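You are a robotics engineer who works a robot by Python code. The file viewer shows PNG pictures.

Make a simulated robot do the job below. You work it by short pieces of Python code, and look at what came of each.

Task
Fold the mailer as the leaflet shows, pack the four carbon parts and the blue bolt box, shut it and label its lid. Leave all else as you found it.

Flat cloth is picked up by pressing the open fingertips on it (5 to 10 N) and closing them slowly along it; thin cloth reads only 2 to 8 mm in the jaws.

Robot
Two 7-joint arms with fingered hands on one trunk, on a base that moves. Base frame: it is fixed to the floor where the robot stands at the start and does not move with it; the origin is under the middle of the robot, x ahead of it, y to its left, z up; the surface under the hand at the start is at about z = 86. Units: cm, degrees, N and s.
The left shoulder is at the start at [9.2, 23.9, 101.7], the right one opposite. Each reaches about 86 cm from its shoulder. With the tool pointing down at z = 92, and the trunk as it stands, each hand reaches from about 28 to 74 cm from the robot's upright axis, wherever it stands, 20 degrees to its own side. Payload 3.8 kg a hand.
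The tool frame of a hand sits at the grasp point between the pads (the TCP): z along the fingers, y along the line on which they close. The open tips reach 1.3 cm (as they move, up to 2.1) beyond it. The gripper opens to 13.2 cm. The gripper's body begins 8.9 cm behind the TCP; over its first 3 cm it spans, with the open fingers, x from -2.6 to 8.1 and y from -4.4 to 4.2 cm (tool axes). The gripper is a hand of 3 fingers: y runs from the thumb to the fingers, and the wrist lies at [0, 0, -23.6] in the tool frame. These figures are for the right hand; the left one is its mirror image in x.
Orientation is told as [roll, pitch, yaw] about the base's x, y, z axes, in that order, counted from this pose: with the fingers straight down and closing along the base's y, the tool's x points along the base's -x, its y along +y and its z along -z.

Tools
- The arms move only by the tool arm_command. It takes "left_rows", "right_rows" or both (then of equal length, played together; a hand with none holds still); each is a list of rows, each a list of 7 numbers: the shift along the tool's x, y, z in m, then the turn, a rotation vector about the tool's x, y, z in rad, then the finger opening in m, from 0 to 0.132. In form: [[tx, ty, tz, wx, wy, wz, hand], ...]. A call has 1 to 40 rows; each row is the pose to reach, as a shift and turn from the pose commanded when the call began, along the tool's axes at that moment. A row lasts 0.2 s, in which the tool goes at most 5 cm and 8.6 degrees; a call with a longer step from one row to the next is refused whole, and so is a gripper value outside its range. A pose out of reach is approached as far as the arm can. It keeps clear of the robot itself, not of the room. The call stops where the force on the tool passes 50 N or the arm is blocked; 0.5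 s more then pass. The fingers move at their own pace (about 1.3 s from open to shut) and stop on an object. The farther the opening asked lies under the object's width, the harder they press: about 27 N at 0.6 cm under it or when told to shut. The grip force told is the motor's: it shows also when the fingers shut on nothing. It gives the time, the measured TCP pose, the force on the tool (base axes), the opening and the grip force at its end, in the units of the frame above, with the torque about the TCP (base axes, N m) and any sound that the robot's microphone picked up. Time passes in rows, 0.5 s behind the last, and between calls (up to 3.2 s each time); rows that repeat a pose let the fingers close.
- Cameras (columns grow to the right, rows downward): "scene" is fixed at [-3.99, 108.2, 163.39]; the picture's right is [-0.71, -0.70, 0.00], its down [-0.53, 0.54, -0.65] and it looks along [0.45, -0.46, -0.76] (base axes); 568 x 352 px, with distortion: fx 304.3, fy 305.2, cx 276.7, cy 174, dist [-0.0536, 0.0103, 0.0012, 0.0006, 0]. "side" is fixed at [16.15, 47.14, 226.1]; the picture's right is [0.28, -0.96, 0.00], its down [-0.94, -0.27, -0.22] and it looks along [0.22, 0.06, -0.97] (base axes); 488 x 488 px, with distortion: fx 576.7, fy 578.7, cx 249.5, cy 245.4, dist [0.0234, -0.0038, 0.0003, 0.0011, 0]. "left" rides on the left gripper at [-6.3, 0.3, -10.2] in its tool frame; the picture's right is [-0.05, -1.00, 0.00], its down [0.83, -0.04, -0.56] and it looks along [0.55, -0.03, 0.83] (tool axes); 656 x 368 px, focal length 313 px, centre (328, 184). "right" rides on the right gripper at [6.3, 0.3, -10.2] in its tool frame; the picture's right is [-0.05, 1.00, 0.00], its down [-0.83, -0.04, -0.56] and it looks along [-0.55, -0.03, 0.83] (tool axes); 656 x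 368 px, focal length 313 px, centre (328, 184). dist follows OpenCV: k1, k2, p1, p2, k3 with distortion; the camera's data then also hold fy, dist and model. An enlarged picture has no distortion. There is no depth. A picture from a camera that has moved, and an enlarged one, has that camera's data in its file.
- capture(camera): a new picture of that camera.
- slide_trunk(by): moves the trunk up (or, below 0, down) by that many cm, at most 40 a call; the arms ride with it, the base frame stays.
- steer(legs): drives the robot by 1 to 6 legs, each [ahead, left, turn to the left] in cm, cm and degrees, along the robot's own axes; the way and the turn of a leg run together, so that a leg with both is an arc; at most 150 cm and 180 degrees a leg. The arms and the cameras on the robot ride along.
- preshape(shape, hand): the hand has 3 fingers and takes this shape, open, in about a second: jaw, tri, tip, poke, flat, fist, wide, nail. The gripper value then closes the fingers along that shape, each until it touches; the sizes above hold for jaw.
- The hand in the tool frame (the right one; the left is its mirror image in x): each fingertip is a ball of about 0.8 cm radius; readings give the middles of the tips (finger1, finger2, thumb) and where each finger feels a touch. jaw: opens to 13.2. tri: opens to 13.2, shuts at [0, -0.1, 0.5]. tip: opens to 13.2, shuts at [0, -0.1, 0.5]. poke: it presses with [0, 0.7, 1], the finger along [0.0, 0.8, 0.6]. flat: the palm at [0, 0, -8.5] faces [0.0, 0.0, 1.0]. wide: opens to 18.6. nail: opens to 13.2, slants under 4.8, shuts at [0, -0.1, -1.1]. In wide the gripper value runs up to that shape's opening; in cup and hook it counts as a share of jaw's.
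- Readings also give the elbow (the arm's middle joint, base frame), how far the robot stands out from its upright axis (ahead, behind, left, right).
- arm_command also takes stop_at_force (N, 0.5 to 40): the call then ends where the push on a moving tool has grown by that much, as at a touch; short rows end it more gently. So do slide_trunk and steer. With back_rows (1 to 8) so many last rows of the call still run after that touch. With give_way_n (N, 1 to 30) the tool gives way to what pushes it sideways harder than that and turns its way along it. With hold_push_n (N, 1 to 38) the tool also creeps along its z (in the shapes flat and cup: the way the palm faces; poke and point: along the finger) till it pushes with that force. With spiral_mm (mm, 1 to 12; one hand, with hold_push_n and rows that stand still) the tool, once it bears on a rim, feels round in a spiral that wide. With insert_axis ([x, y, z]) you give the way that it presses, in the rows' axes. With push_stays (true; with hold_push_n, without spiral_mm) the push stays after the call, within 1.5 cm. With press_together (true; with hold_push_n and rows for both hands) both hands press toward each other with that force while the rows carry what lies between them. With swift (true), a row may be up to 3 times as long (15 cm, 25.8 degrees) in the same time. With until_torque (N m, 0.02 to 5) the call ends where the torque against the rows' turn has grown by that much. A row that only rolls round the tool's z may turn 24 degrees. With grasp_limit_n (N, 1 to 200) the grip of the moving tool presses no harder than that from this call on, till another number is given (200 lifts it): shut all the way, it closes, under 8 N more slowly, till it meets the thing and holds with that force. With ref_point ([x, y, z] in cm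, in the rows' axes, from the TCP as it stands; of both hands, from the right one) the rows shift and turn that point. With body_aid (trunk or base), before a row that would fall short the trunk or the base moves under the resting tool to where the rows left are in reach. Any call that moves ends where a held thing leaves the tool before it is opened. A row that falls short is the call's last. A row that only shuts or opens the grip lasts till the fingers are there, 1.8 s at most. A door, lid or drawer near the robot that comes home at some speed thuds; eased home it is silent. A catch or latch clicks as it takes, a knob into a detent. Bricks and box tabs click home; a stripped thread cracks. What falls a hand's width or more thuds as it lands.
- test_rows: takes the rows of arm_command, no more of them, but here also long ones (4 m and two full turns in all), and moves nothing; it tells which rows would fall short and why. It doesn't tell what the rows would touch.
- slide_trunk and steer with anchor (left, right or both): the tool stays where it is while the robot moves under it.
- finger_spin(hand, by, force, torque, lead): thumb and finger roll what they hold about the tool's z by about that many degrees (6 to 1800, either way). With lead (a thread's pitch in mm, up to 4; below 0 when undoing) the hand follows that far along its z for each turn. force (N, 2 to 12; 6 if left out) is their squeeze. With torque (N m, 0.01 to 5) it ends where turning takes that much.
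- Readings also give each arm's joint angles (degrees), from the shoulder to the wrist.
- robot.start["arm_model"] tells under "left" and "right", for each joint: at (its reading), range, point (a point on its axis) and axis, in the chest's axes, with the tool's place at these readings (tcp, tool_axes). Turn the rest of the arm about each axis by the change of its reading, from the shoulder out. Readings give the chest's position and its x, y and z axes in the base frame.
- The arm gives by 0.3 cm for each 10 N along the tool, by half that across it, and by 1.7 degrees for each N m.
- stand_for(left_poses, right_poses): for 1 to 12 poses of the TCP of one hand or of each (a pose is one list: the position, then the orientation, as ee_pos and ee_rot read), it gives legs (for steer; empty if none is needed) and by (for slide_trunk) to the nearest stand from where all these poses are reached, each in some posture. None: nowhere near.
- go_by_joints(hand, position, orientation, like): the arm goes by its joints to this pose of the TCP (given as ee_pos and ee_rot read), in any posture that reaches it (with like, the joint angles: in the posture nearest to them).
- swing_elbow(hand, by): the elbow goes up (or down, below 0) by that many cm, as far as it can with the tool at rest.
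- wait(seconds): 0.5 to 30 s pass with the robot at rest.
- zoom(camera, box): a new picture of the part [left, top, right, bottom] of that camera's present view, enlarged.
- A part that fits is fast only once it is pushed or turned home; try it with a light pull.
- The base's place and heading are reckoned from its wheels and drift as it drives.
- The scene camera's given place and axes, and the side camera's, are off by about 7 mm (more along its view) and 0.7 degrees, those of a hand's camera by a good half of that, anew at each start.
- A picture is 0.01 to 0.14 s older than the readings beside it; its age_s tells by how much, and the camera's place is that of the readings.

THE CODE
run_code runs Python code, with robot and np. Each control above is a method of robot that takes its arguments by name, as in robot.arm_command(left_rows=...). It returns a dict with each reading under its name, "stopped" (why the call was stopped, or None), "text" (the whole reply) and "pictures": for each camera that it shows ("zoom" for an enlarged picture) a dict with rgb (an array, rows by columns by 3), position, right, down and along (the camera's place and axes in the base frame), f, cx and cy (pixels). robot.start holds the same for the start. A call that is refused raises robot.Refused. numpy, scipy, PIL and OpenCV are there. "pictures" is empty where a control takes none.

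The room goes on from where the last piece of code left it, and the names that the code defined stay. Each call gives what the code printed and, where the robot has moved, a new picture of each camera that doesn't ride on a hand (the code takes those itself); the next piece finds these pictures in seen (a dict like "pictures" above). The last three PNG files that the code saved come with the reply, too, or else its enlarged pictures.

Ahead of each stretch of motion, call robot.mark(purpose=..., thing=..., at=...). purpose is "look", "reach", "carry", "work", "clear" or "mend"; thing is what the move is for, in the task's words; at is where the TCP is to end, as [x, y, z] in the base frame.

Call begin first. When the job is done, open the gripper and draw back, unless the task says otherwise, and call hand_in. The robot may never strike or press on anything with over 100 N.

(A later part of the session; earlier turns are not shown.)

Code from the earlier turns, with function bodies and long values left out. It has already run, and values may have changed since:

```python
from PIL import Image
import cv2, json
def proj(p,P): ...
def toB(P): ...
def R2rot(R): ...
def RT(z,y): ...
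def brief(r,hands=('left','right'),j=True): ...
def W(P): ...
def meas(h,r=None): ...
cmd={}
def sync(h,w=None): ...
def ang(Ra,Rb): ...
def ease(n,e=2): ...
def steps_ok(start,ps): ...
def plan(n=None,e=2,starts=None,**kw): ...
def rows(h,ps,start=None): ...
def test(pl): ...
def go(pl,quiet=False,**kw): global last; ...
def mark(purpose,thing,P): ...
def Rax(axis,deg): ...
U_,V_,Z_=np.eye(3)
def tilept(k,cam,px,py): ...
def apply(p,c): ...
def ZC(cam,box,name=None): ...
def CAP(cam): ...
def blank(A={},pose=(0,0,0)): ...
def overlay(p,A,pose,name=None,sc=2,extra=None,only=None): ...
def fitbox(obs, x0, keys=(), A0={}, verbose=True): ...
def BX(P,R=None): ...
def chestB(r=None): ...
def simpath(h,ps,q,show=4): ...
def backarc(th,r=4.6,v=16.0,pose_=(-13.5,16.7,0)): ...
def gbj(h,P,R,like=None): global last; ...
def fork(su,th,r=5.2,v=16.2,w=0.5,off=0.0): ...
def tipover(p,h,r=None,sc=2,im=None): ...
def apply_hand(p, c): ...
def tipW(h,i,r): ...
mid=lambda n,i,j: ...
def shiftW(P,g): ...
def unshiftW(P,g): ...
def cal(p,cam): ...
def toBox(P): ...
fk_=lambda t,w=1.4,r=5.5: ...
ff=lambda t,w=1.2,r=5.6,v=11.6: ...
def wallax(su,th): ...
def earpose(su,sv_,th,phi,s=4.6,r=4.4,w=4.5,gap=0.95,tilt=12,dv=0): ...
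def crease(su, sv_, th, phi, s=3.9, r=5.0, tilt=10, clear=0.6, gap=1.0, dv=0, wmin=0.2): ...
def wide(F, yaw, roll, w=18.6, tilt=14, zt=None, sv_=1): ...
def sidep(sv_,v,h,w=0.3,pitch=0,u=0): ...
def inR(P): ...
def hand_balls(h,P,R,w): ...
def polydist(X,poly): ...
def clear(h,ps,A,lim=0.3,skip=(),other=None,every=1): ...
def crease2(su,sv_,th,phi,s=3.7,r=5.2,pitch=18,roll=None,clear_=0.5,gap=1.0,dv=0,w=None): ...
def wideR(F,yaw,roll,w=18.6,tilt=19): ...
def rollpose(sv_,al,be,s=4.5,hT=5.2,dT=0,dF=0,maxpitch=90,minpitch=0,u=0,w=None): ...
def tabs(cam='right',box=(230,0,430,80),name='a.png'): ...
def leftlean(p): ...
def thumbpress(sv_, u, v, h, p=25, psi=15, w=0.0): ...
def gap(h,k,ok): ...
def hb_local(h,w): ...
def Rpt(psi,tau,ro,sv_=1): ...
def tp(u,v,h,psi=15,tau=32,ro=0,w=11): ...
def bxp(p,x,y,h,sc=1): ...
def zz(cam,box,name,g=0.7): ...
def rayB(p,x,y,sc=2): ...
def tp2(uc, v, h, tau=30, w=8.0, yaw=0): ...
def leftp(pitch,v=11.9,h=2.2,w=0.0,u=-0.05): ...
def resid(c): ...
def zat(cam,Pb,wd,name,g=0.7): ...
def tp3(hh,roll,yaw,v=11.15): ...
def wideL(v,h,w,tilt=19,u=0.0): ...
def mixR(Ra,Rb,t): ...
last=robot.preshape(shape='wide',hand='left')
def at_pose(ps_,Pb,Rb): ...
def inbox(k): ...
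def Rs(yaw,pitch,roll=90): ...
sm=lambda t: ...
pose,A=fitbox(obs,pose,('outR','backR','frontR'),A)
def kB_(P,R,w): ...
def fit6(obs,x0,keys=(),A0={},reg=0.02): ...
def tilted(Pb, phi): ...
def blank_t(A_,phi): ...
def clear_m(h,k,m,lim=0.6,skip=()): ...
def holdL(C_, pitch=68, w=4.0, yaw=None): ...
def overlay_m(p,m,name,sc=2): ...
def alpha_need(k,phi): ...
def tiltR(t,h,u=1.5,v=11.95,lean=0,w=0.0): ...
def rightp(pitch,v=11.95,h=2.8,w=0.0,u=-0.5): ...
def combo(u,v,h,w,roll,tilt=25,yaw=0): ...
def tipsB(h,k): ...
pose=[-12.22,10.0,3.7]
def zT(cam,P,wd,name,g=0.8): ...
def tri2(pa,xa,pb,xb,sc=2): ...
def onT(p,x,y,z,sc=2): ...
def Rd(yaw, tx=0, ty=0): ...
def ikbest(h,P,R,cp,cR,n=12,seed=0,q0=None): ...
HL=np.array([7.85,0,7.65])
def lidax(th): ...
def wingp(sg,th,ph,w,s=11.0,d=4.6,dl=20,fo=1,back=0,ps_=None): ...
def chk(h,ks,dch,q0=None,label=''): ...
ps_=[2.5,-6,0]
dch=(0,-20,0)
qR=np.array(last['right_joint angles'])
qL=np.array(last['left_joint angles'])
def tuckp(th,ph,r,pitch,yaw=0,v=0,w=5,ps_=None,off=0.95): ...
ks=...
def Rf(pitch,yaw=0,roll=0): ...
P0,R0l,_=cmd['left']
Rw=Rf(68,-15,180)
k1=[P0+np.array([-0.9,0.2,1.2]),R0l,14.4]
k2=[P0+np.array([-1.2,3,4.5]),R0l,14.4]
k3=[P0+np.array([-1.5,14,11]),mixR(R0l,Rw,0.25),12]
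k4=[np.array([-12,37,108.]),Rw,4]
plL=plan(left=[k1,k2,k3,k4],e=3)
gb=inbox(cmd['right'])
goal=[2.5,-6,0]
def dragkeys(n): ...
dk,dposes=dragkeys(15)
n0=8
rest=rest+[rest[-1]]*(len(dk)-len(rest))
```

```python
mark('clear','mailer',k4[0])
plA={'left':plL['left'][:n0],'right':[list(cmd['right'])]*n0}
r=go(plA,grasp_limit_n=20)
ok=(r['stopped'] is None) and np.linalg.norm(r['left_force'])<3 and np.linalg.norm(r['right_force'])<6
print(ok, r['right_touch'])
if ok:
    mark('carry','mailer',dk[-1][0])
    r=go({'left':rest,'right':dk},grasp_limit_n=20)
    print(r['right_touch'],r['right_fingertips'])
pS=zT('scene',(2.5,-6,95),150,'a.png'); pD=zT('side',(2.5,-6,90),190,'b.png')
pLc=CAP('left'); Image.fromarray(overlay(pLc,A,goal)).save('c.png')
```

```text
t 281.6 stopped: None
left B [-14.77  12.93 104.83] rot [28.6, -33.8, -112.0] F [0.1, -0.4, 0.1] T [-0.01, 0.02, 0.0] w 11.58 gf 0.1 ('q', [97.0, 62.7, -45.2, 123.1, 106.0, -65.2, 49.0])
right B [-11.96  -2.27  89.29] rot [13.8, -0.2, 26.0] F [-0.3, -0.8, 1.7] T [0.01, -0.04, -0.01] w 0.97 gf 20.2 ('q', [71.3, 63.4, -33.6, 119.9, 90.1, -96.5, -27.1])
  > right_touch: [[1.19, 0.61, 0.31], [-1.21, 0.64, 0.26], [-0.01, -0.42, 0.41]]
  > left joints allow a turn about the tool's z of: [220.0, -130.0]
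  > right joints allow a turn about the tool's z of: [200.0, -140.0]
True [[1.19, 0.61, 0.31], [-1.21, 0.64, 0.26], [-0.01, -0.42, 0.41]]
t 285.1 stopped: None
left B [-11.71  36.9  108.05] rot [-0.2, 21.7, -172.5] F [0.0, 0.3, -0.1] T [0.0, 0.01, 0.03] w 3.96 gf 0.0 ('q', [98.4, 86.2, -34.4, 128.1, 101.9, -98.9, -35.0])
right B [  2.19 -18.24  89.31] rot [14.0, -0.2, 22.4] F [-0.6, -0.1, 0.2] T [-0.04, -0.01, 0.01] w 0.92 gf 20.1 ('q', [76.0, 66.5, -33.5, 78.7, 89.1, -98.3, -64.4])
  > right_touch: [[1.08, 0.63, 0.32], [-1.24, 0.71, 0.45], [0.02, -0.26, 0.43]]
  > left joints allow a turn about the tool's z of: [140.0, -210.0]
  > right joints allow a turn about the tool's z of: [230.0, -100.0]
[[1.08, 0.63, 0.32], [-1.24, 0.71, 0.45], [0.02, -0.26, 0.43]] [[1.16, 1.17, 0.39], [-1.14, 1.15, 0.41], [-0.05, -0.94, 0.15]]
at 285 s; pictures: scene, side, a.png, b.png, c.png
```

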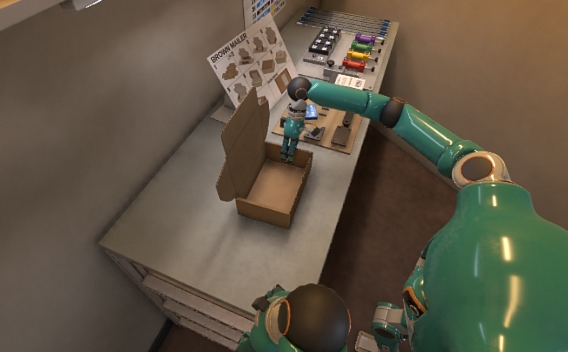

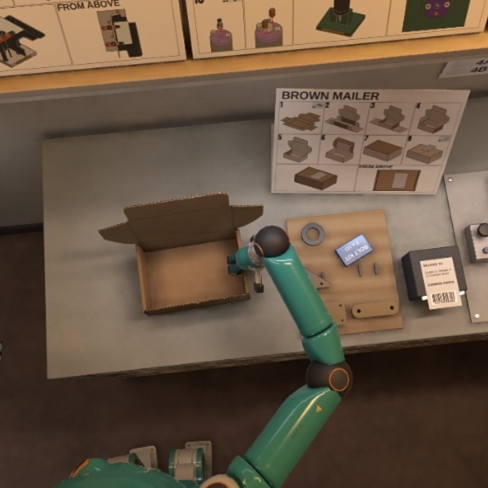

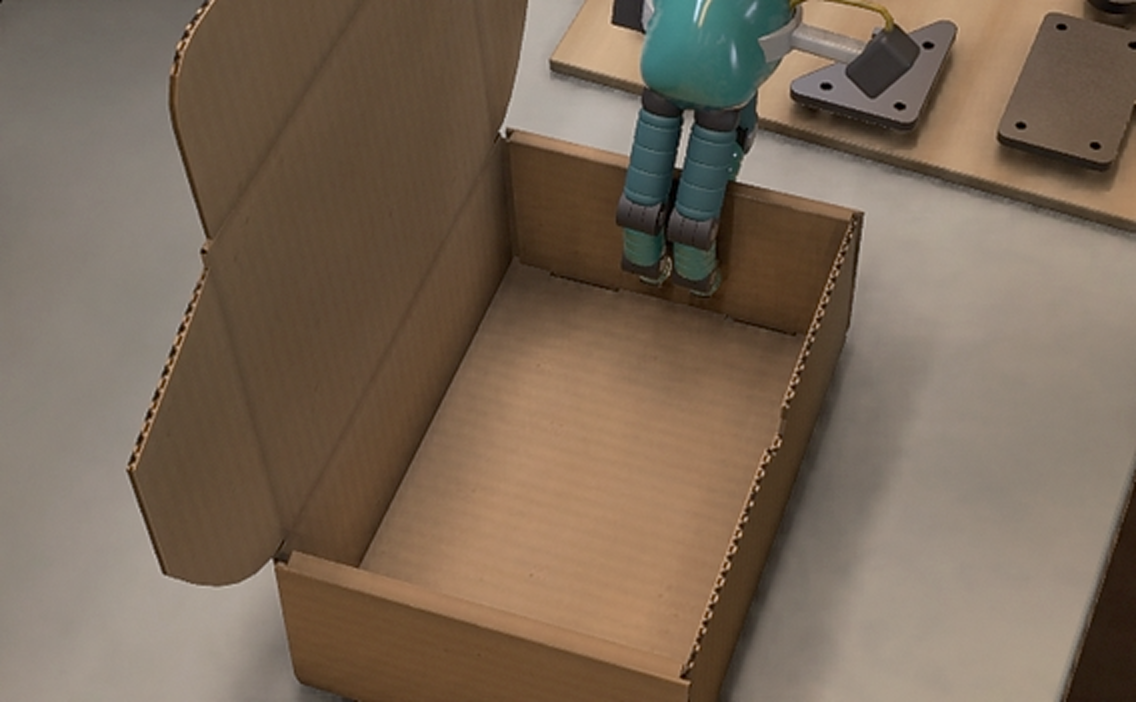

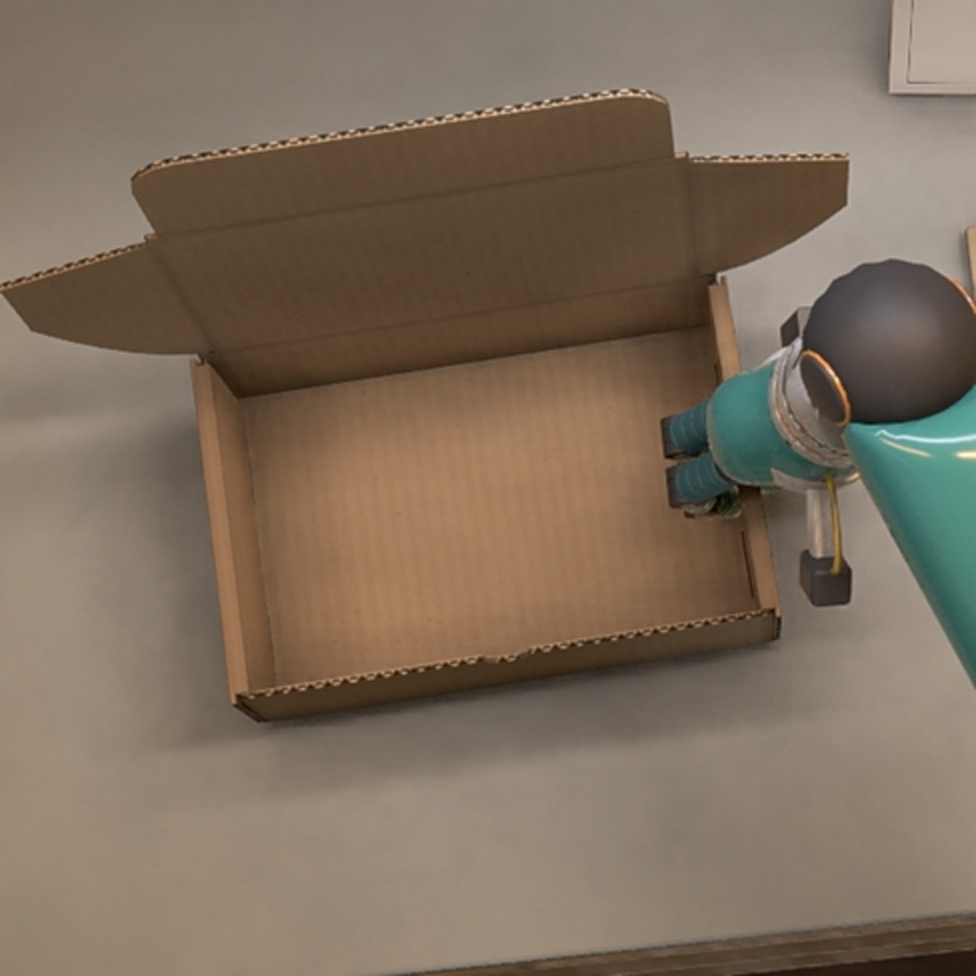

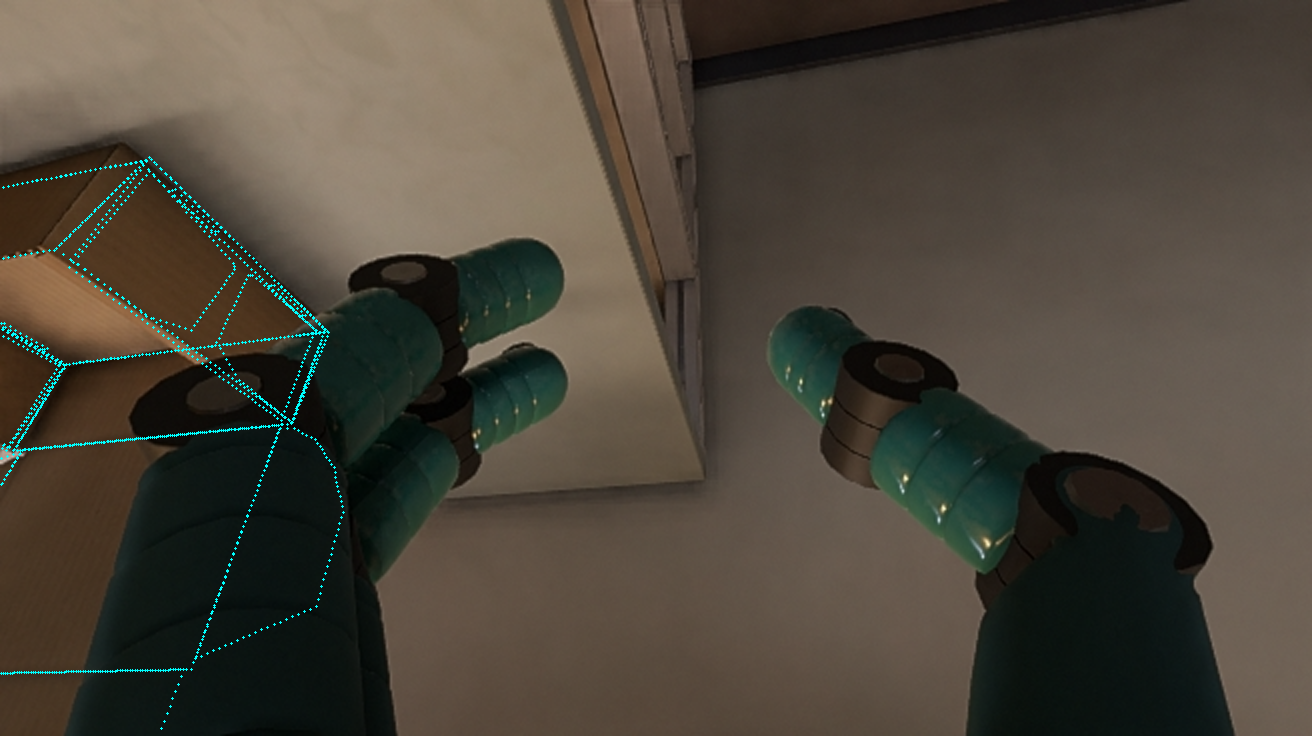

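```python
pose=[2.6,-5.9,0.8]
P0,R0r,_=cmd['right']
k1=[P0+np.array([0,0.1,0.3]),R0r,3.0]
k2=[P0+np.array([-0.3,0.3,6.5]),R0r,3.4]
k3=[P0+np.array([-4,0.6,10]),mixR(R0r,Rd(-90),0.25),5]
k4=[np.array([-10.98,-16.4,98.]),Rd(-90),7.4]
pl=plan(right=[k1,k2,k3,k4],e=2)
print(len(pl['right'])); clear('right',pl['right'][2:],A,lim=0.6); r=test(pl)
```

```text
19
19 rows: every row is in reach
right fingertips at the last pose, as now bent (base frame): [[29.9, 53.7, 97.6], [30.9, 51.5, 97.5], [28.5, 51.9, 97.8]]
at 285 s; pictures: scene, side
```

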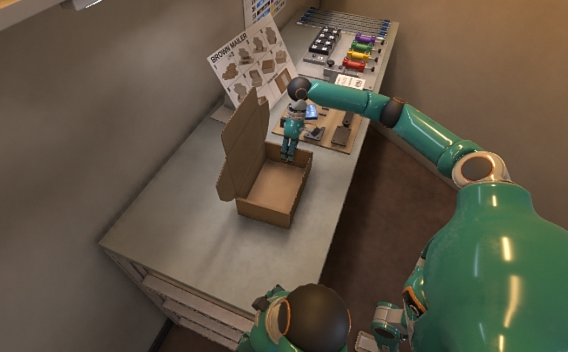

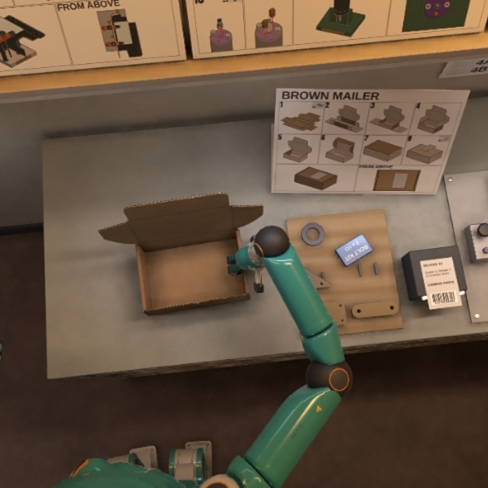

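```python
mark('clear','mailer',k4[0])
r=go(pl)
pR0=CAP('right'); Image.fromarray(cv2.resize(pR0['rgb'],None,fx=2,fy=2,interpolation=cv2.INTER_CUBIC)).save('a.png')
pD=zT('side',(2.5,-6,90),190,'b.png'); Image.fromarray(overlay(pD,A,pose)).save('b.png')
p=CAP('scene'); Image.fromarray(cv2.resize(p['rgb'],None,fx=2,fy=2,interpolation=cv2.INTER_CUBIC)).save('c.png')
print(r['stands out'],r['robot x, y, heading'])
```

```text
t 289.2 stopped: None
left B [-11.71  36.87 108.04] rot [-0.1, 21.7, -172.5] F [-1.0, 0.5, 0.1] T [0.04, 0.01, 0.01] w 3.96 gf 0.1 ('q', [98.7, 86.2, -34.3, 128.0, 102.1, -99.2, -34.9])
right B [-11.06 -16.3   97.96] rot [0.0, 0.2, -67.7] F [-0.4, -0.8, -0.8] T [-0.01, 0.02, 0.0] w 7.2 gf 0.0 ('q', [84.0, 85.3, -39.0, 114.4, 101.3, -103.8, 51.6])
  > right joints allow a turn about the tool's z of: [120.0, -220.0]
[51.2, 28.0, 57.3, 58.4] [-22.44, 63.92, 21.7]
at 289 s; pictures: scene, side, a.png, b.png, c.png
```

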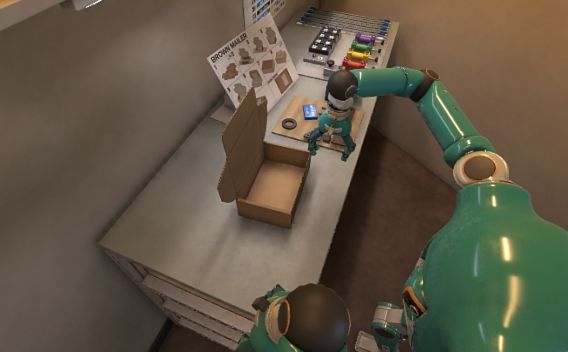

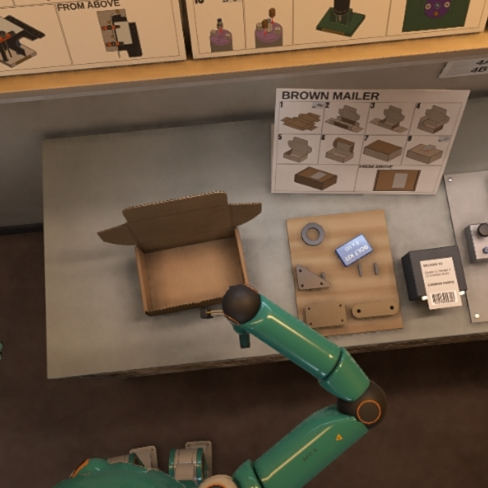

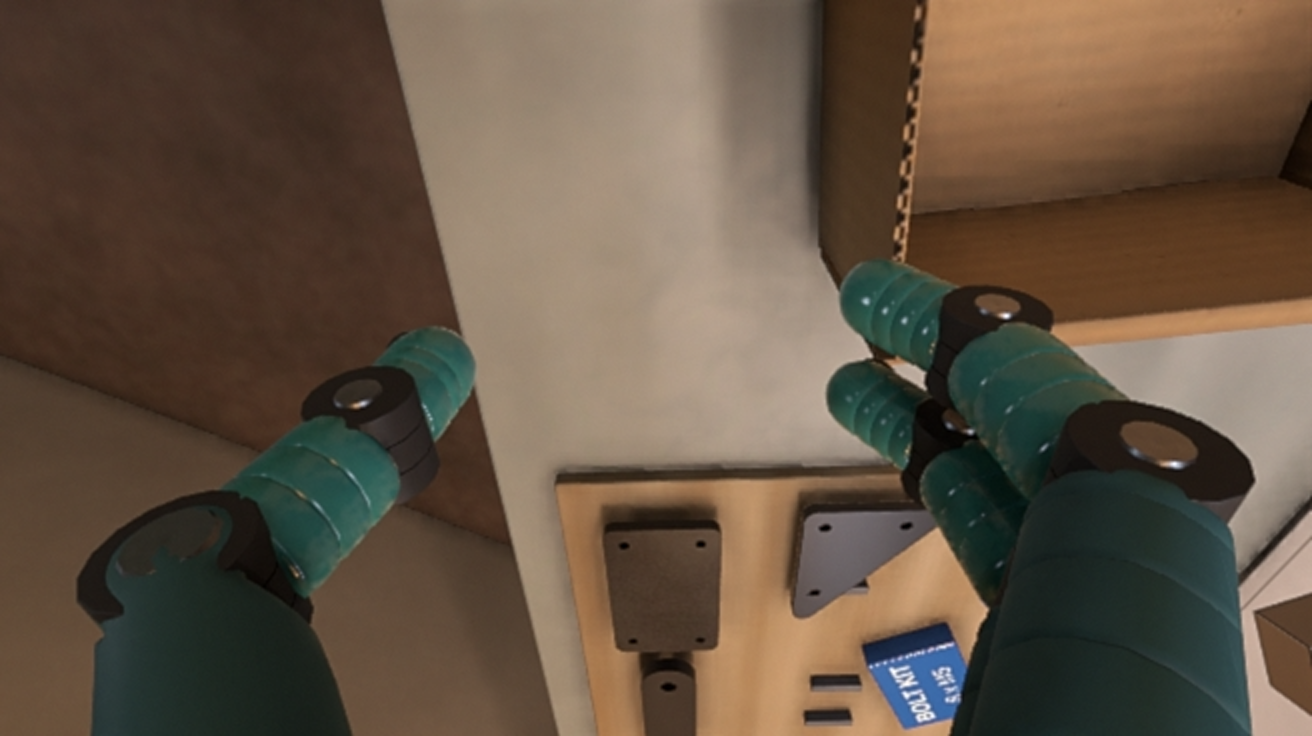

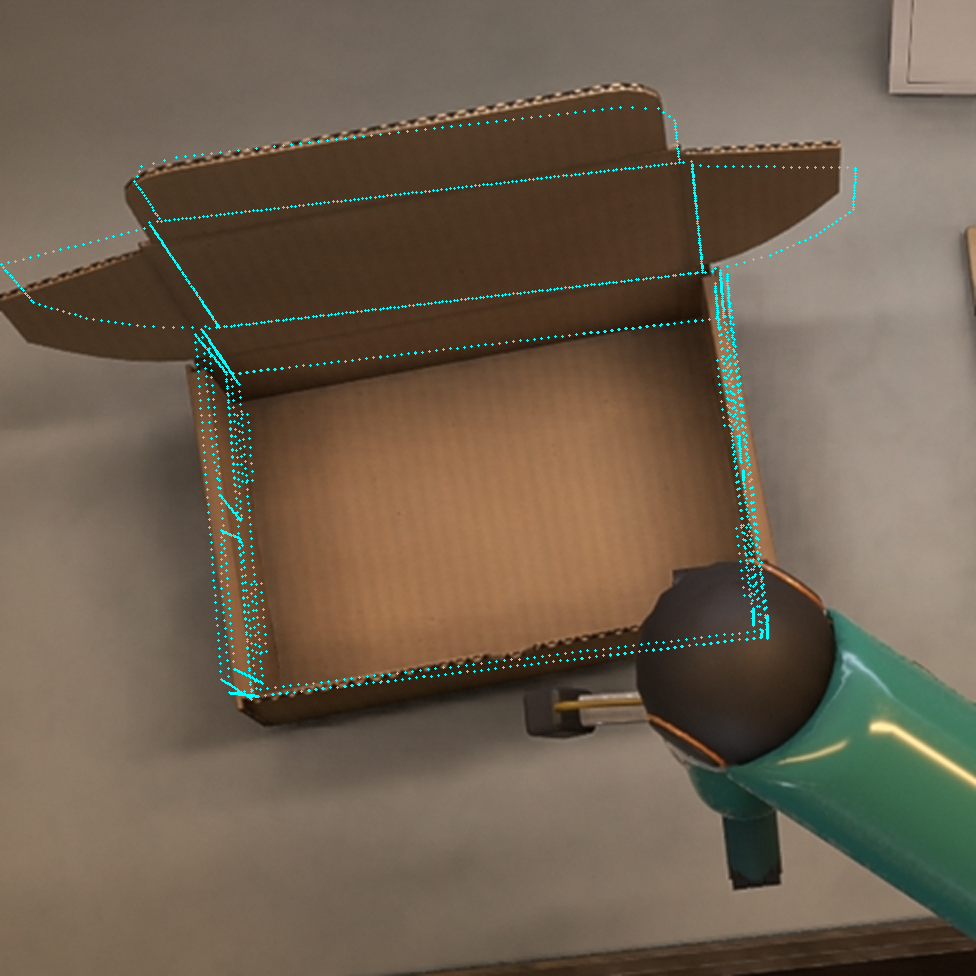

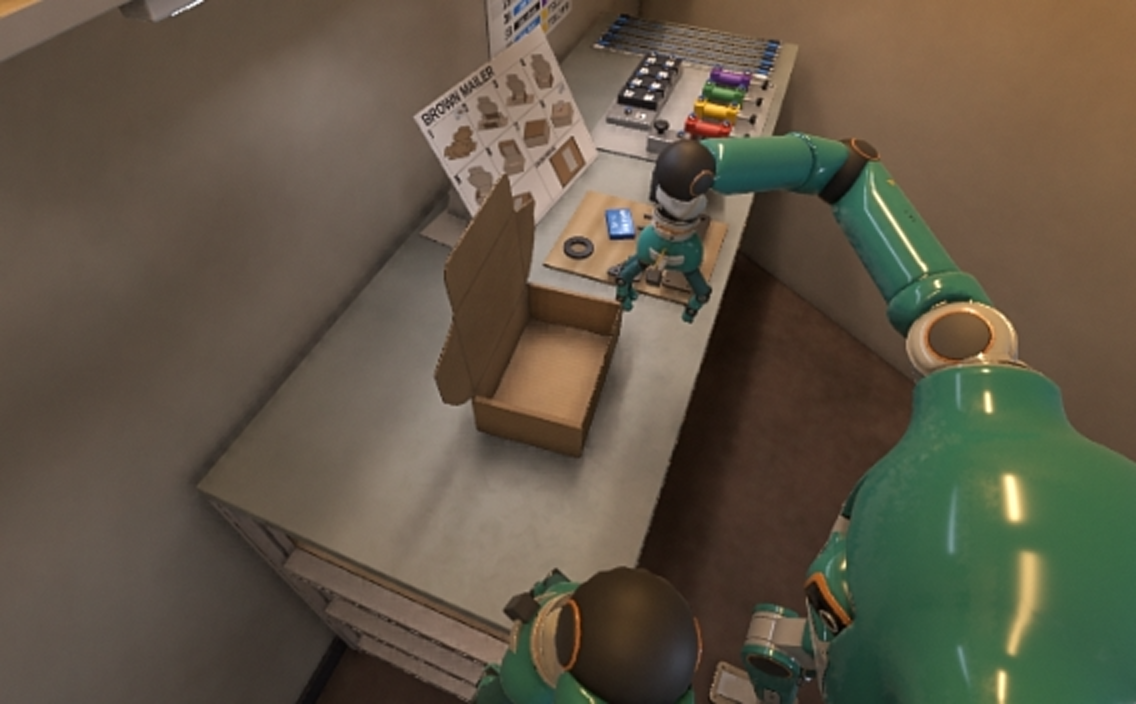

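```python
mark('reach','carbon parts',np.array([-10.98,-36.4,98.]))
last=robot.steer(legs=[[0,-20,0]]); sync('left'); sync('right'); brief(last)
print(last['robot x, y, heading'],chestB())
pR1=CAP('right'); Image.fromarray(cv2.resize(pR1['rgb'],None,fx=2,fy=2,interpolation=cv2.INTER_CUBIC)).save('a.png')
pL1=CAP('left'); Image.fromarray(cv2.resize(pL1['rgb'],None,fx=2,fy=2,interpolation=cv2.INTER_CUBIC)).save('b.png')
pD=zT('side',(2.5,-6,90),190,'c.png')
```

```text
t 291.9 stopped: None
left B [-11.94  17.13 108.07] rot [-0.2, 21.6, -172.4] F [-1.1, -0.6, 0.1] T [0.02, 0.01, 0.01] w 3.96 gf 0.0 ('q', [98.7, 86.2, -34.3, 128.1, 102.1, -99.2, -34.9])
right B [-11.02 -36.07  98.08] rot [0.2, 0.4, -67.6] F [-0.6, -0.7, -0.2] T [0.03, 0.04, -0.02] w 7.2 gf 0.1 ('q', [84.0, 85.3, -39.0, 114.3, 101.3, -103.9, 51.5])
[-15.49, 45.89, 21.6] (array([-51.62,  -5.36, 110.54]), array([[ 0.92,  0.01,  0.39],
       [-0.01,  1.  , -0.  ],
       [-0.39,  0.  ,  0.92]]))
at 292 s; pictures: scene, side, a.png, b.png, c.png
```

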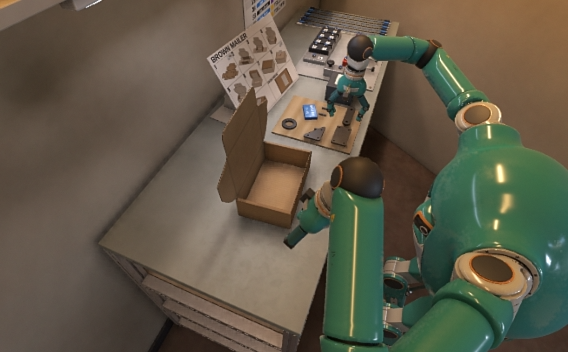

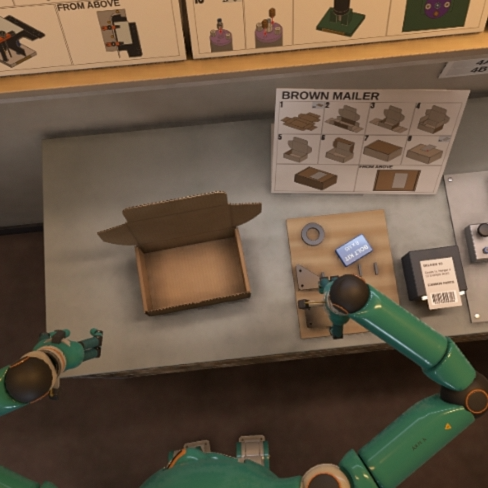

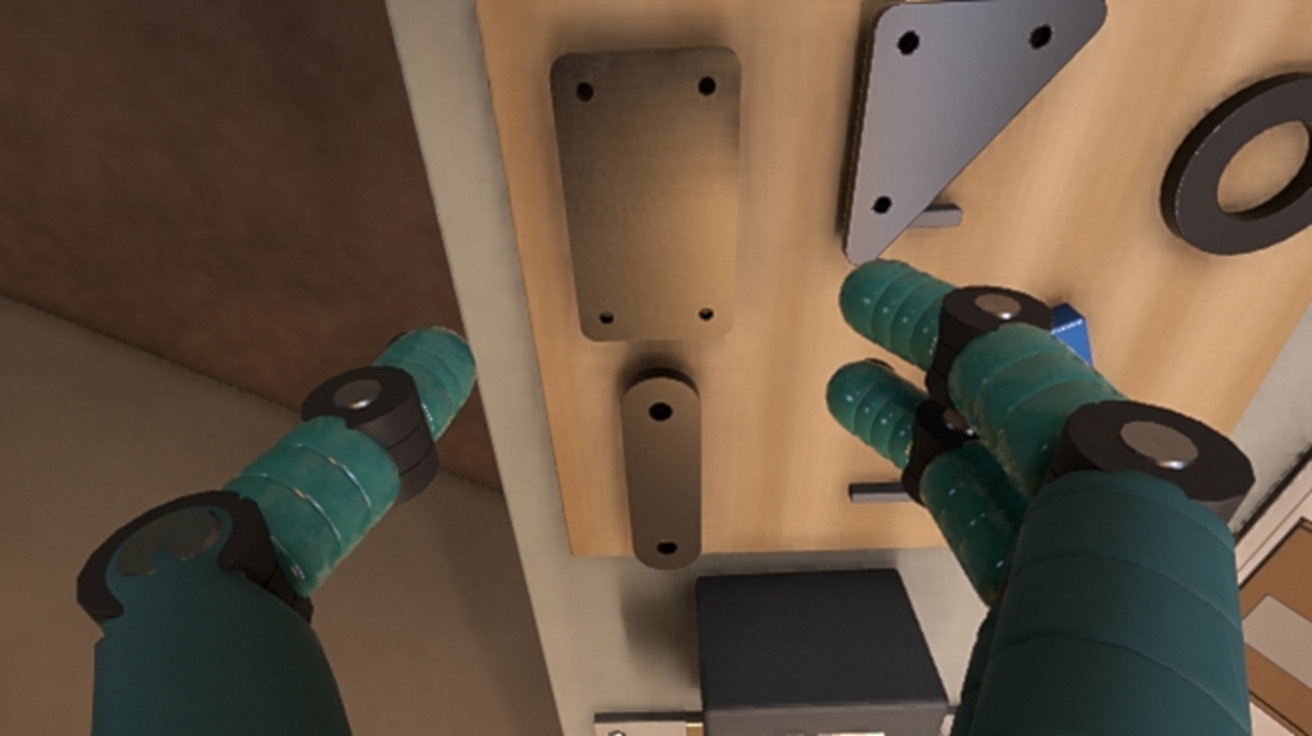

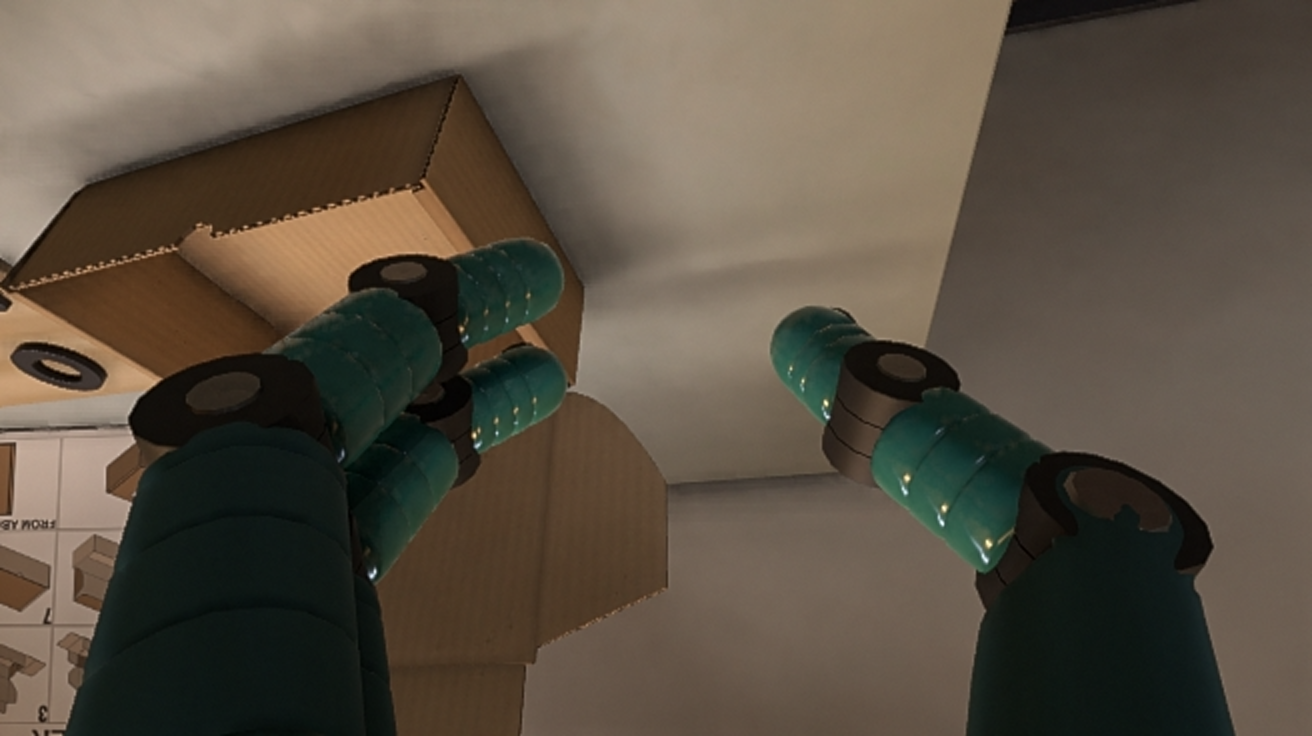

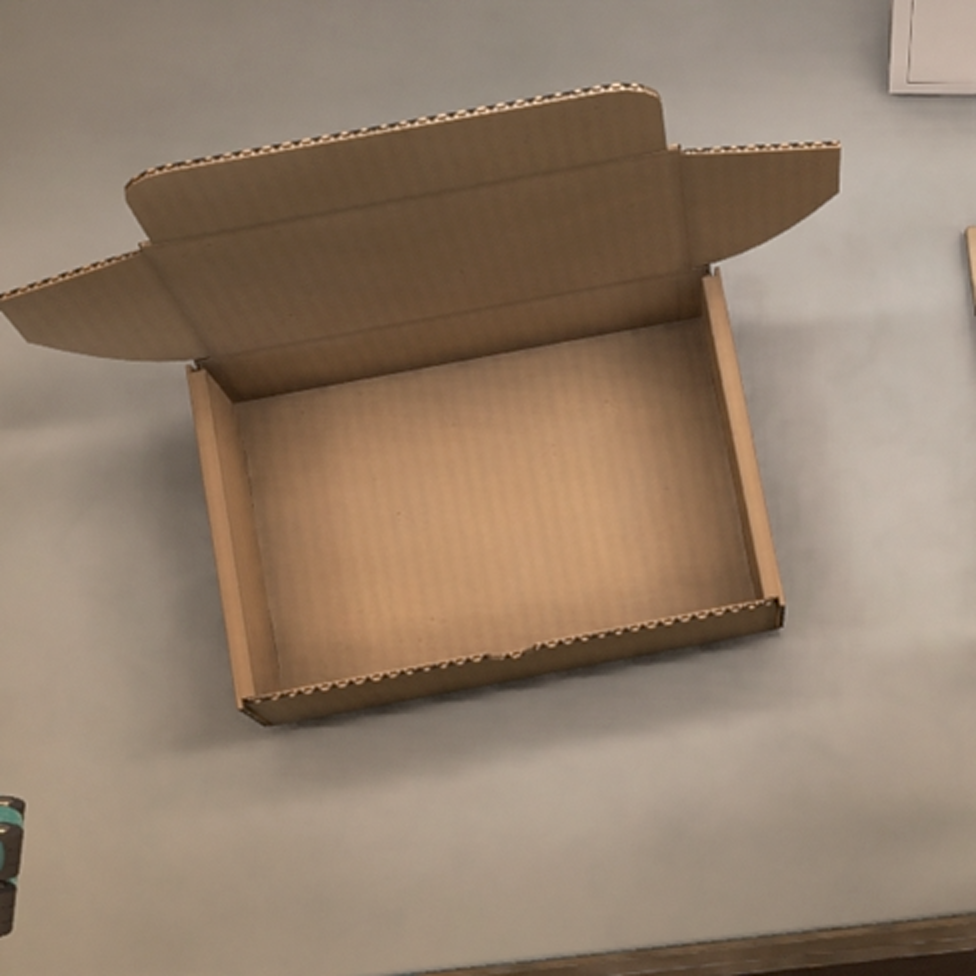

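```python
pP=zT('side',(-3,-48,88),150,'c.png')
zs=[88.3]*7+[88.55]*2
hs=[(116,798),(104,700),(321,776),(308,679),(60,551),(48,453),(186,538),(428,714),(643,692)]
h1=[(585,91),(707,86),(606,317),(706,314),(908,42),(1041,36),(882,204),(660,411),(667,548)]
h0=[(624,545),(700,544),(633,641),(701,640),(825,527),(907,525),(814,592),(668,687)]
print(toB(pR1['position']),toB(CAP('right')['position']))
for i in range(9):
    a=onT(pP,*hs[i],zs[i]); b=onT(pR1,*h1[i],zs[i]); 
    print(a,'after',(b-a).round(2),'before',(onT(pR0,*h0[i],zs[i])-a).round(2) if i<8 else '', tri2(pR0,h0[i],pR1,h1[i]) if i<8 else '', tri2(pP,hs[i],pR1,h1[i]))
```

```text
[-10.85 -29.38 108.31] [-10.85 -29.38 108.31]
[-12.75 -32.62  88.3 ] after [-0.28  0.04  0.  ] before [-0.28  0.    0.  ] (array([-13.02, -32.57,  88.34]), np.float64(0.0)) (array([-12.87, -32.41,  89.64]), np.float64(0.1))
[ -9.17 -32.63  88.3 ] after [-0.25  0.05  0.  ] before [-0.3  -0.08  0.  ] (array([ -9.45, -32.56,  88.43]), np.float64(0.04)) (array([ -9.48, -32.32,  90.38]), np.float64(0.23))
[-12.73 -40.15  88.3 ] after [-0.29 -0.01  0.  ] before [-0.33  0.02  0.  ] (array([-13.05, -40.19,  88.26]), np.float64(0.04)) (array([-12.87, -40.02,  88.69]), np.float64(0.25))
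[ -9.17 -40.16  88.3 ] after [-0.24 -0.02  0.  ] before [-0.26 -0.05  0.  ] (array([ -9.42, -40.17,  88.33]), np.float64(0.03)) (array([ -9.3 , -40.13,  88.43]), np.float64(0.23))
[ -3.53 -31.71  88.3 ] after [-0.18  0.08  0.  ] before [-0.2  -0.11  0.  ] (array([ -3.79, -31.61,  88.49]), np.float64(0.02)) (array([ -3.41, -31.77,  87.47]), np.float64(0.08))
[  0.16 -31.73  88.3 ] after [-0.12  0.11  0.  ] before [-0.15 -0.13  0.  ] (array([ -0.11, -31.59,  88.54]), np.float64(0.03)) (array([  0.21, -31.71,  87.98]), np.float64(0.1))
[ -3.53 -36.4   88.3 ] after [-0.17  0.05  0.  ] before [-0.26 -0.07  0.  ] (array([ -3.8 , -36.29,  88.45]), np.float64(0.09)) (array([ -3.48, -36.51,  87.77]), np.float64(0.07))
[-10.92 -44.3   88.55] after [-0.29  0.    0.  ] before [-0.4   0.13  0.  ] (array([-11.27, -44.4 ,  88.42]), np.float64(0.11)) (array([-11.07, -44.24,  88.69]), np.float64(0.28))
[-10.94 -52.23  88.55] after [-0.22 -0.03  0.  ] before   (array([-11.05, -52.2 ,  88.63]), np.float64(0.21))
at 292 s; pictures: c.png
```

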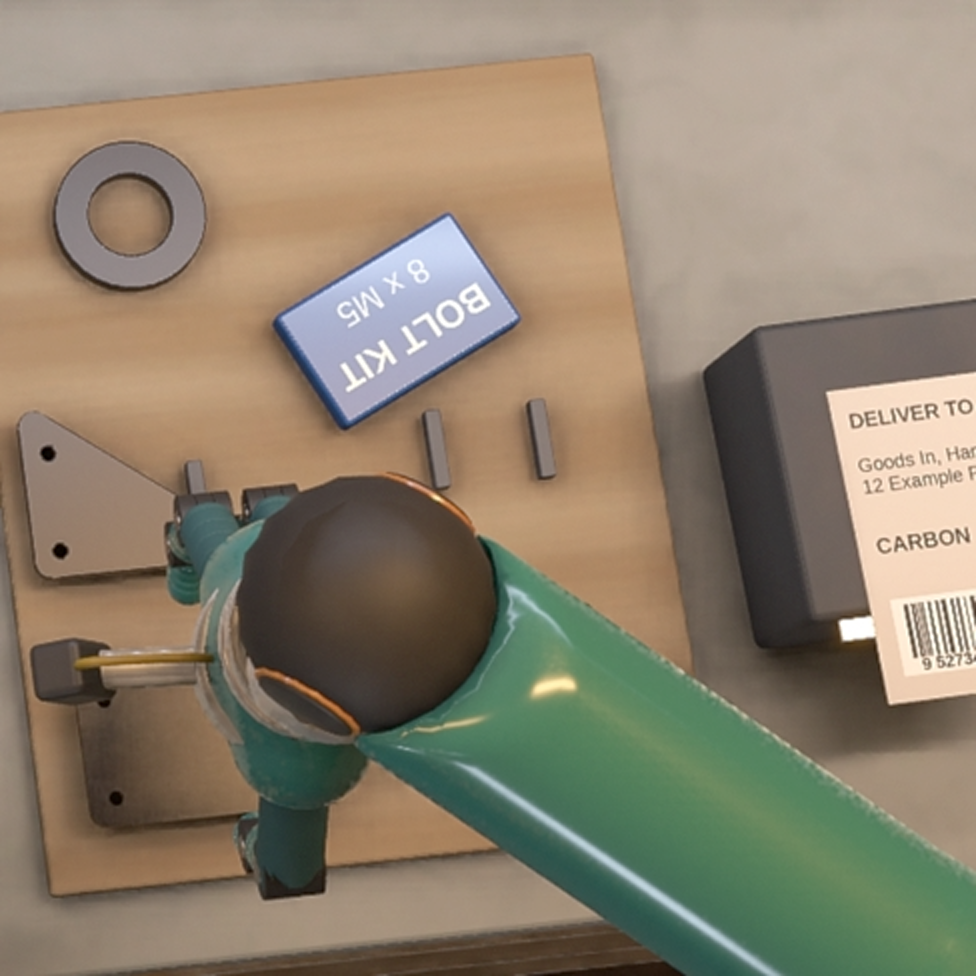

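```python
obs=[(pD,'wingR',5,840,143,2),(pD,'wingR',4,839,192,2),(pD,'lid',2,680,149,2),(pD,'lid',1,141,245,2),(pD,'wingL',4,29,342,2),
(pD,'box',(7.7,11.5,0),234,402,2),(pD,'box',(7.7,-11.5,0),702,317,2),(pD,'outL',1,188,368,2),(pD,'outL',2,240,710,2),(pD,'outR',1,719,275,2),(pD,'outR',2,779,597,2),(pD,'front',1,246,700,2),(pD,'front',2,783,604,2)]
obsL=[(pL1,'box',(-7.95,12.3,-0.2),459,75,2),(pL1,'front',1,423,183,2),(pL1,'front',2,8,288,2),(pL1,'box',(-7.95,-12.3,-0.2),80,185,2),(pL1,'box',(7.95,12.3,-0.2),585,287,2),(pL1,'wingL',4,667,484,2),(pL1,'wingL',5,667,586,2),(pL1,'lid',1,535,662,2)]
x=fit6(obs,[2,-5.7,4],('back','front'),A,reg=1)
x=fit6(obsL,[2,-5.7,4],('back','front'),A,reg=1)
x=fit6(obs+obsL,[2,-5.7,4],('back','front','lid'),A,reg=1)
last=last; P,R=meas('right'); im=cv2.resize(pR1['rgb'],None,fx=2,fy=2,interpolation=cv2.INTER_CUBIC)
print(last['right_fingertips'])
for t in last['right_fingertips']:
    X=W(P+R@np.array(t)); q=(proj(pR1,X)+.5)*2-.5; rr=0.8/((X-pR1['position'])@pR1['along'])*pR1['f']*2
    cv2.circle(im,tuple(int(round(v)) for v in q),int(rr),(255,255,0),1)
Image.fromarray(im).save('a.png')
```

```text
pose [ 2.04 -6.07  4.91] about u 0.08 about v -0.0 dz -0.0 {'back': 86.5, 'front': 90.9} res cm [0.11 0.08 0.1  0.1  0.16 0.17 0.17 0.1  0.08 0.3  0.41 0.12 0.4 ]
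pose [ 2.24 -5.93  4.68] about u -0.08 about v 0.02 dz 0.02 {'back': 85.0, 'front': 90.6} res cm [0.09 0.26 0.08 0.32 0.22 0.18 0.07 0.11]
pose [ 2.13 -5.99  4.8 ] about u 0.02 about v -0.04 dz 0.01 {'back': 88.1, 'front': 91.1, 'lid': -2.4} res cm [0.1  0.06 0.22 0.17 0.22 0.04 0.11 0.19 0.19 0.4  0.33 0.08 0.53 0.2
 0.36 0.11 0.27 0.31 0.48 0.3  0.37]
[[1.17, 4.44, 0.5], [-1.2, 4.44, 0.53], [0.02, -4.48, 0.36]]
at 292 s; pictures: a.png
```

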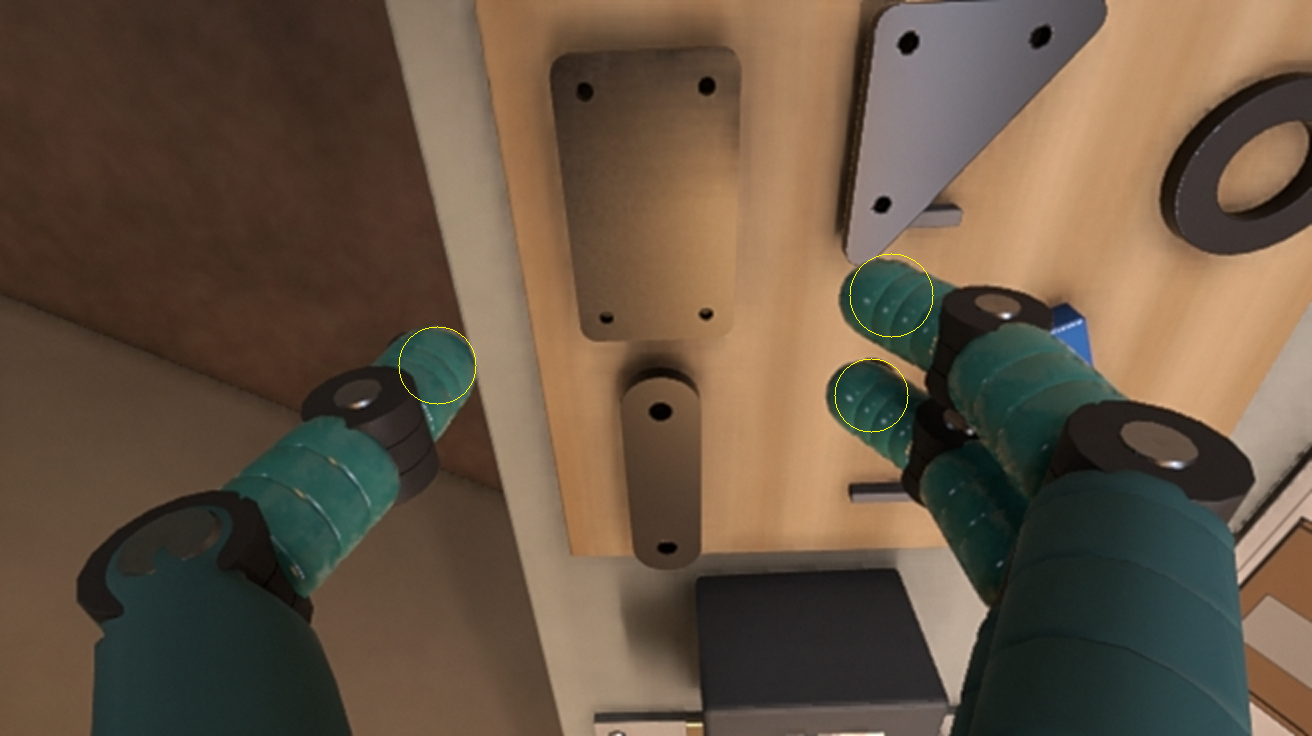

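```python
pose=[2.1,-6.0,4.8]; A.update(back=86.5,front=90.5)
print('bolt',[onT(pP,*x,88.25) for x in [(277,322),(449,213),(520,319),(344,428)]])
print('risers',[onT(pP,*x,87.8) for x in [(424,411),(439,409),(432,488),(448,487),(529,401),(545,399),(185,462),(202,460)]])
print('tri side',[onT(pP,*x,88.45) for x in [(50,415),(175,492),(232,527),(18,440),(34,560),(60,577),(225,562),(39,571)]])
print('tri hand',[onT(pR1,*x,88.45) for x in [(1095,40),(880,252),(878,20),(846,245),(900,3),(1090,0),(884,8)]])
print('ring side',[onT(pP,*x,87.7) for x in [(54,214),(206,214),(130,141),(130,288)]])
print('ring hand',[onT(pR1,*x,87.7) for x in [(1218,190),(1290,122),(1245,213),(1176,205),(1230,254)]])
print('link hand',[onT(pR1,*x,88.5) for x in [(622,410),(700,410),(633,545),(701,545),(660,378),(667,569)]])
print('rect hand',[onT(pR1,*x,88.33) for x in [(552,80),(740,80),(581,320),(733,320),(650,50),(660,340)]])
```

```text
bolt [array([  4.23, -40.87,  88.25]), array([  7.73, -47.9 ,  88.25]), array([  3.4 , -49.94,  88.25]), array([ -0.03, -42.8 ,  88.25])]
risers [array([  0.38, -45.95,  87.8 ]), array([  0.4 , -46.52,  87.8 ]), array([ -2.54, -45.82,  87.8 ]), array([ -2.56, -46.42,  87.8 ]), array([  0.35, -49.91,  87.8 ]), array([  0.36, -50.52,  87.8 ]), array([ -0.62, -36.81,  87.8 ]), array([ -0.61, -37.45,  87.8 ])]
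tri side [array([  1.55, -31.96,  88.45]), array([ -1.81, -36.2 ,  88.45]), array([ -3.32, -38.13,  88.45]), array([  0.73, -30.66,  88.45]), array([ -3.79, -30.7 ,  88.45]), array([ -4.52, -31.58,  88.45]), array([ -4.59, -37.7 ,  88.45]), array([ -4.22, -30.84,  88.45])]
tri hand [array([  1.52, -31.76,  88.45]), array([ -3.55, -37.96,  88.45]), array([ -4.7 , -31.04,  88.45]), array([ -4.73, -37.66,  88.45]), array([ -4.16, -30.65,  88.45]), array([  1.04, -30.77,  88.45]), array([ -4.58, -30.75,  88.45])]
ring side [array([  9.36, -33.15,  87.7 ]), array([  8.77, -38.87,  87.7 ]), array([ 11.9 , -36.37,  87.7 ]), array([  6.21, -35.64,  87.7 ])]
ring hand [array([  7.61, -36.5 ,  87.7 ]), array([  8.9, -34.4,  87.7]), array([  8.88, -37.34,  87.7 ]), array([  6.42, -36.97,  87.7 ]), array([  9.07, -38.83,  87.7 ])]
link hand [array([-12.71, -44.23,  88.5 ]), array([ -9.63, -44.36,  88.5 ]), array([-12.72, -52.05,  88.5 ]), array([ -9.58, -52.17,  88.5 ]), array([-11.16, -42.77,  88.5 ]), array([-11.2 , -53.79,  88.5 ])]
rect hand [array([-13.96, -32.24,  88.33]), array([ -8.46, -32.45,  88.33]), array([-13.94, -40.24,  88.33]), array([ -8.43, -40.45,  88.33]), array([-11.06, -31.56,  88.33]), array([-11.1 , -41.19,  88.33])]
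at 292 s; pictures: none, as the robot has not moved
```

```python
la=np.array([np.sin(np.radians(25.5)),-np.cos(np.radians(25.5))])
GR={'rect':dict(P=np.array([-11.1,-36.37,88.65]),yaw=-90,w=5.55),
    'bolt':dict(P=np.r_[np.array([3.75,-45.35])+1.0*la,88.3],yaw=-64.5,w=4.75),
    'tri':dict(P=np.array([-2.42,-32.58,88.72]),yaw=-128.3,w=5.2),
    'link':dict(P=np.array([-11.08,-48.28,88.75]),yaw=-90,w=3.2),
    'ring':dict(P=np.array([9.0,-35.95,88.25]),yaw=-90,w=5.5)}
def grip(h,w,lim):
    k=list(cmd[h]); k[2]=w
    r=go({h:[k]},quiet=True,grasp_limit_n=lim); brief(r,(h,)); print(r[h+'_fingertips']); return r
g=GR['rect']; R=Rd(g['yaw'])
mark('reach','carbon parts',g['P'])
pl=plan(right=[[g['P']+[0,0,3],R,g['w']+1.5],[g['P'],R,g['w']+1.5]],step=2.2,e=2); print(len(pl['right']))
r=go(pl,quiet=True); brief(r,('right',)); F0=np.array(r['right_force'])
p=CAP('right'); Image.fromarray(cv2.resize(p['rgb'],None,fx=2,fy=2,interpolation=cv2.INTER_CUBIC)).save('a.png')
if np.linalg.norm(F0)<2.5 and not r['stopped']:
    r=grip('right',g['w']-1.0,12)
p=CAP('right'); Image.fromarray(cv2.resize(p['rgb'],None,fx=2,fy=2,interpolation=cv2.INTER_CUBIC)).save('b.png')
zT('scene',g['P'],70,'c.png');
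```

```text
7
t 293.7 stopped: None
right B [-11.   -36.42  88.59] rot [0.1, -0.1, -67.6] F [1.1, -0.3, 0.9] T [-0.01, 0.01, -0.01] w 7.09 gf 0.0 ('q', [72.8, 84.1, -42.8, 117.5, 91.6, -93.1, 51.0])
  > right joints allow a turn about the tool's z of: [120.0, -220.0]
t 294.7 stopped: None
right B [-11.   -36.43  88.59] rot [0.1, -0.1, -67.6] F [1.1, -0.5, -0.9] T [0.03, 0.0, 0.03] w 5.24 gf 11.9 ('q', [72.8, 84.1, -42.7, 117.5, 91.6, -93.1, 51.0])
  > left_mean force: [0.06, -0.03, -0.05]
  > right_mean force: [-0.01, 0.03, -0.15]
  > right_touch: [[1.17, 2.84, 0.52], [-1.06, 2.79, 0.55], [0.01, -2.87, 0.42]]
  > right joints allow a turn about the tool's z of: [120.0, -220.0]
[[1.17, 3.4, 0.51], [-1.24, 3.38, 0.48], [0.08, -3.37, 0.39]]
at 295 s; pictures: scene, side, a.png, b.png, c.png
```

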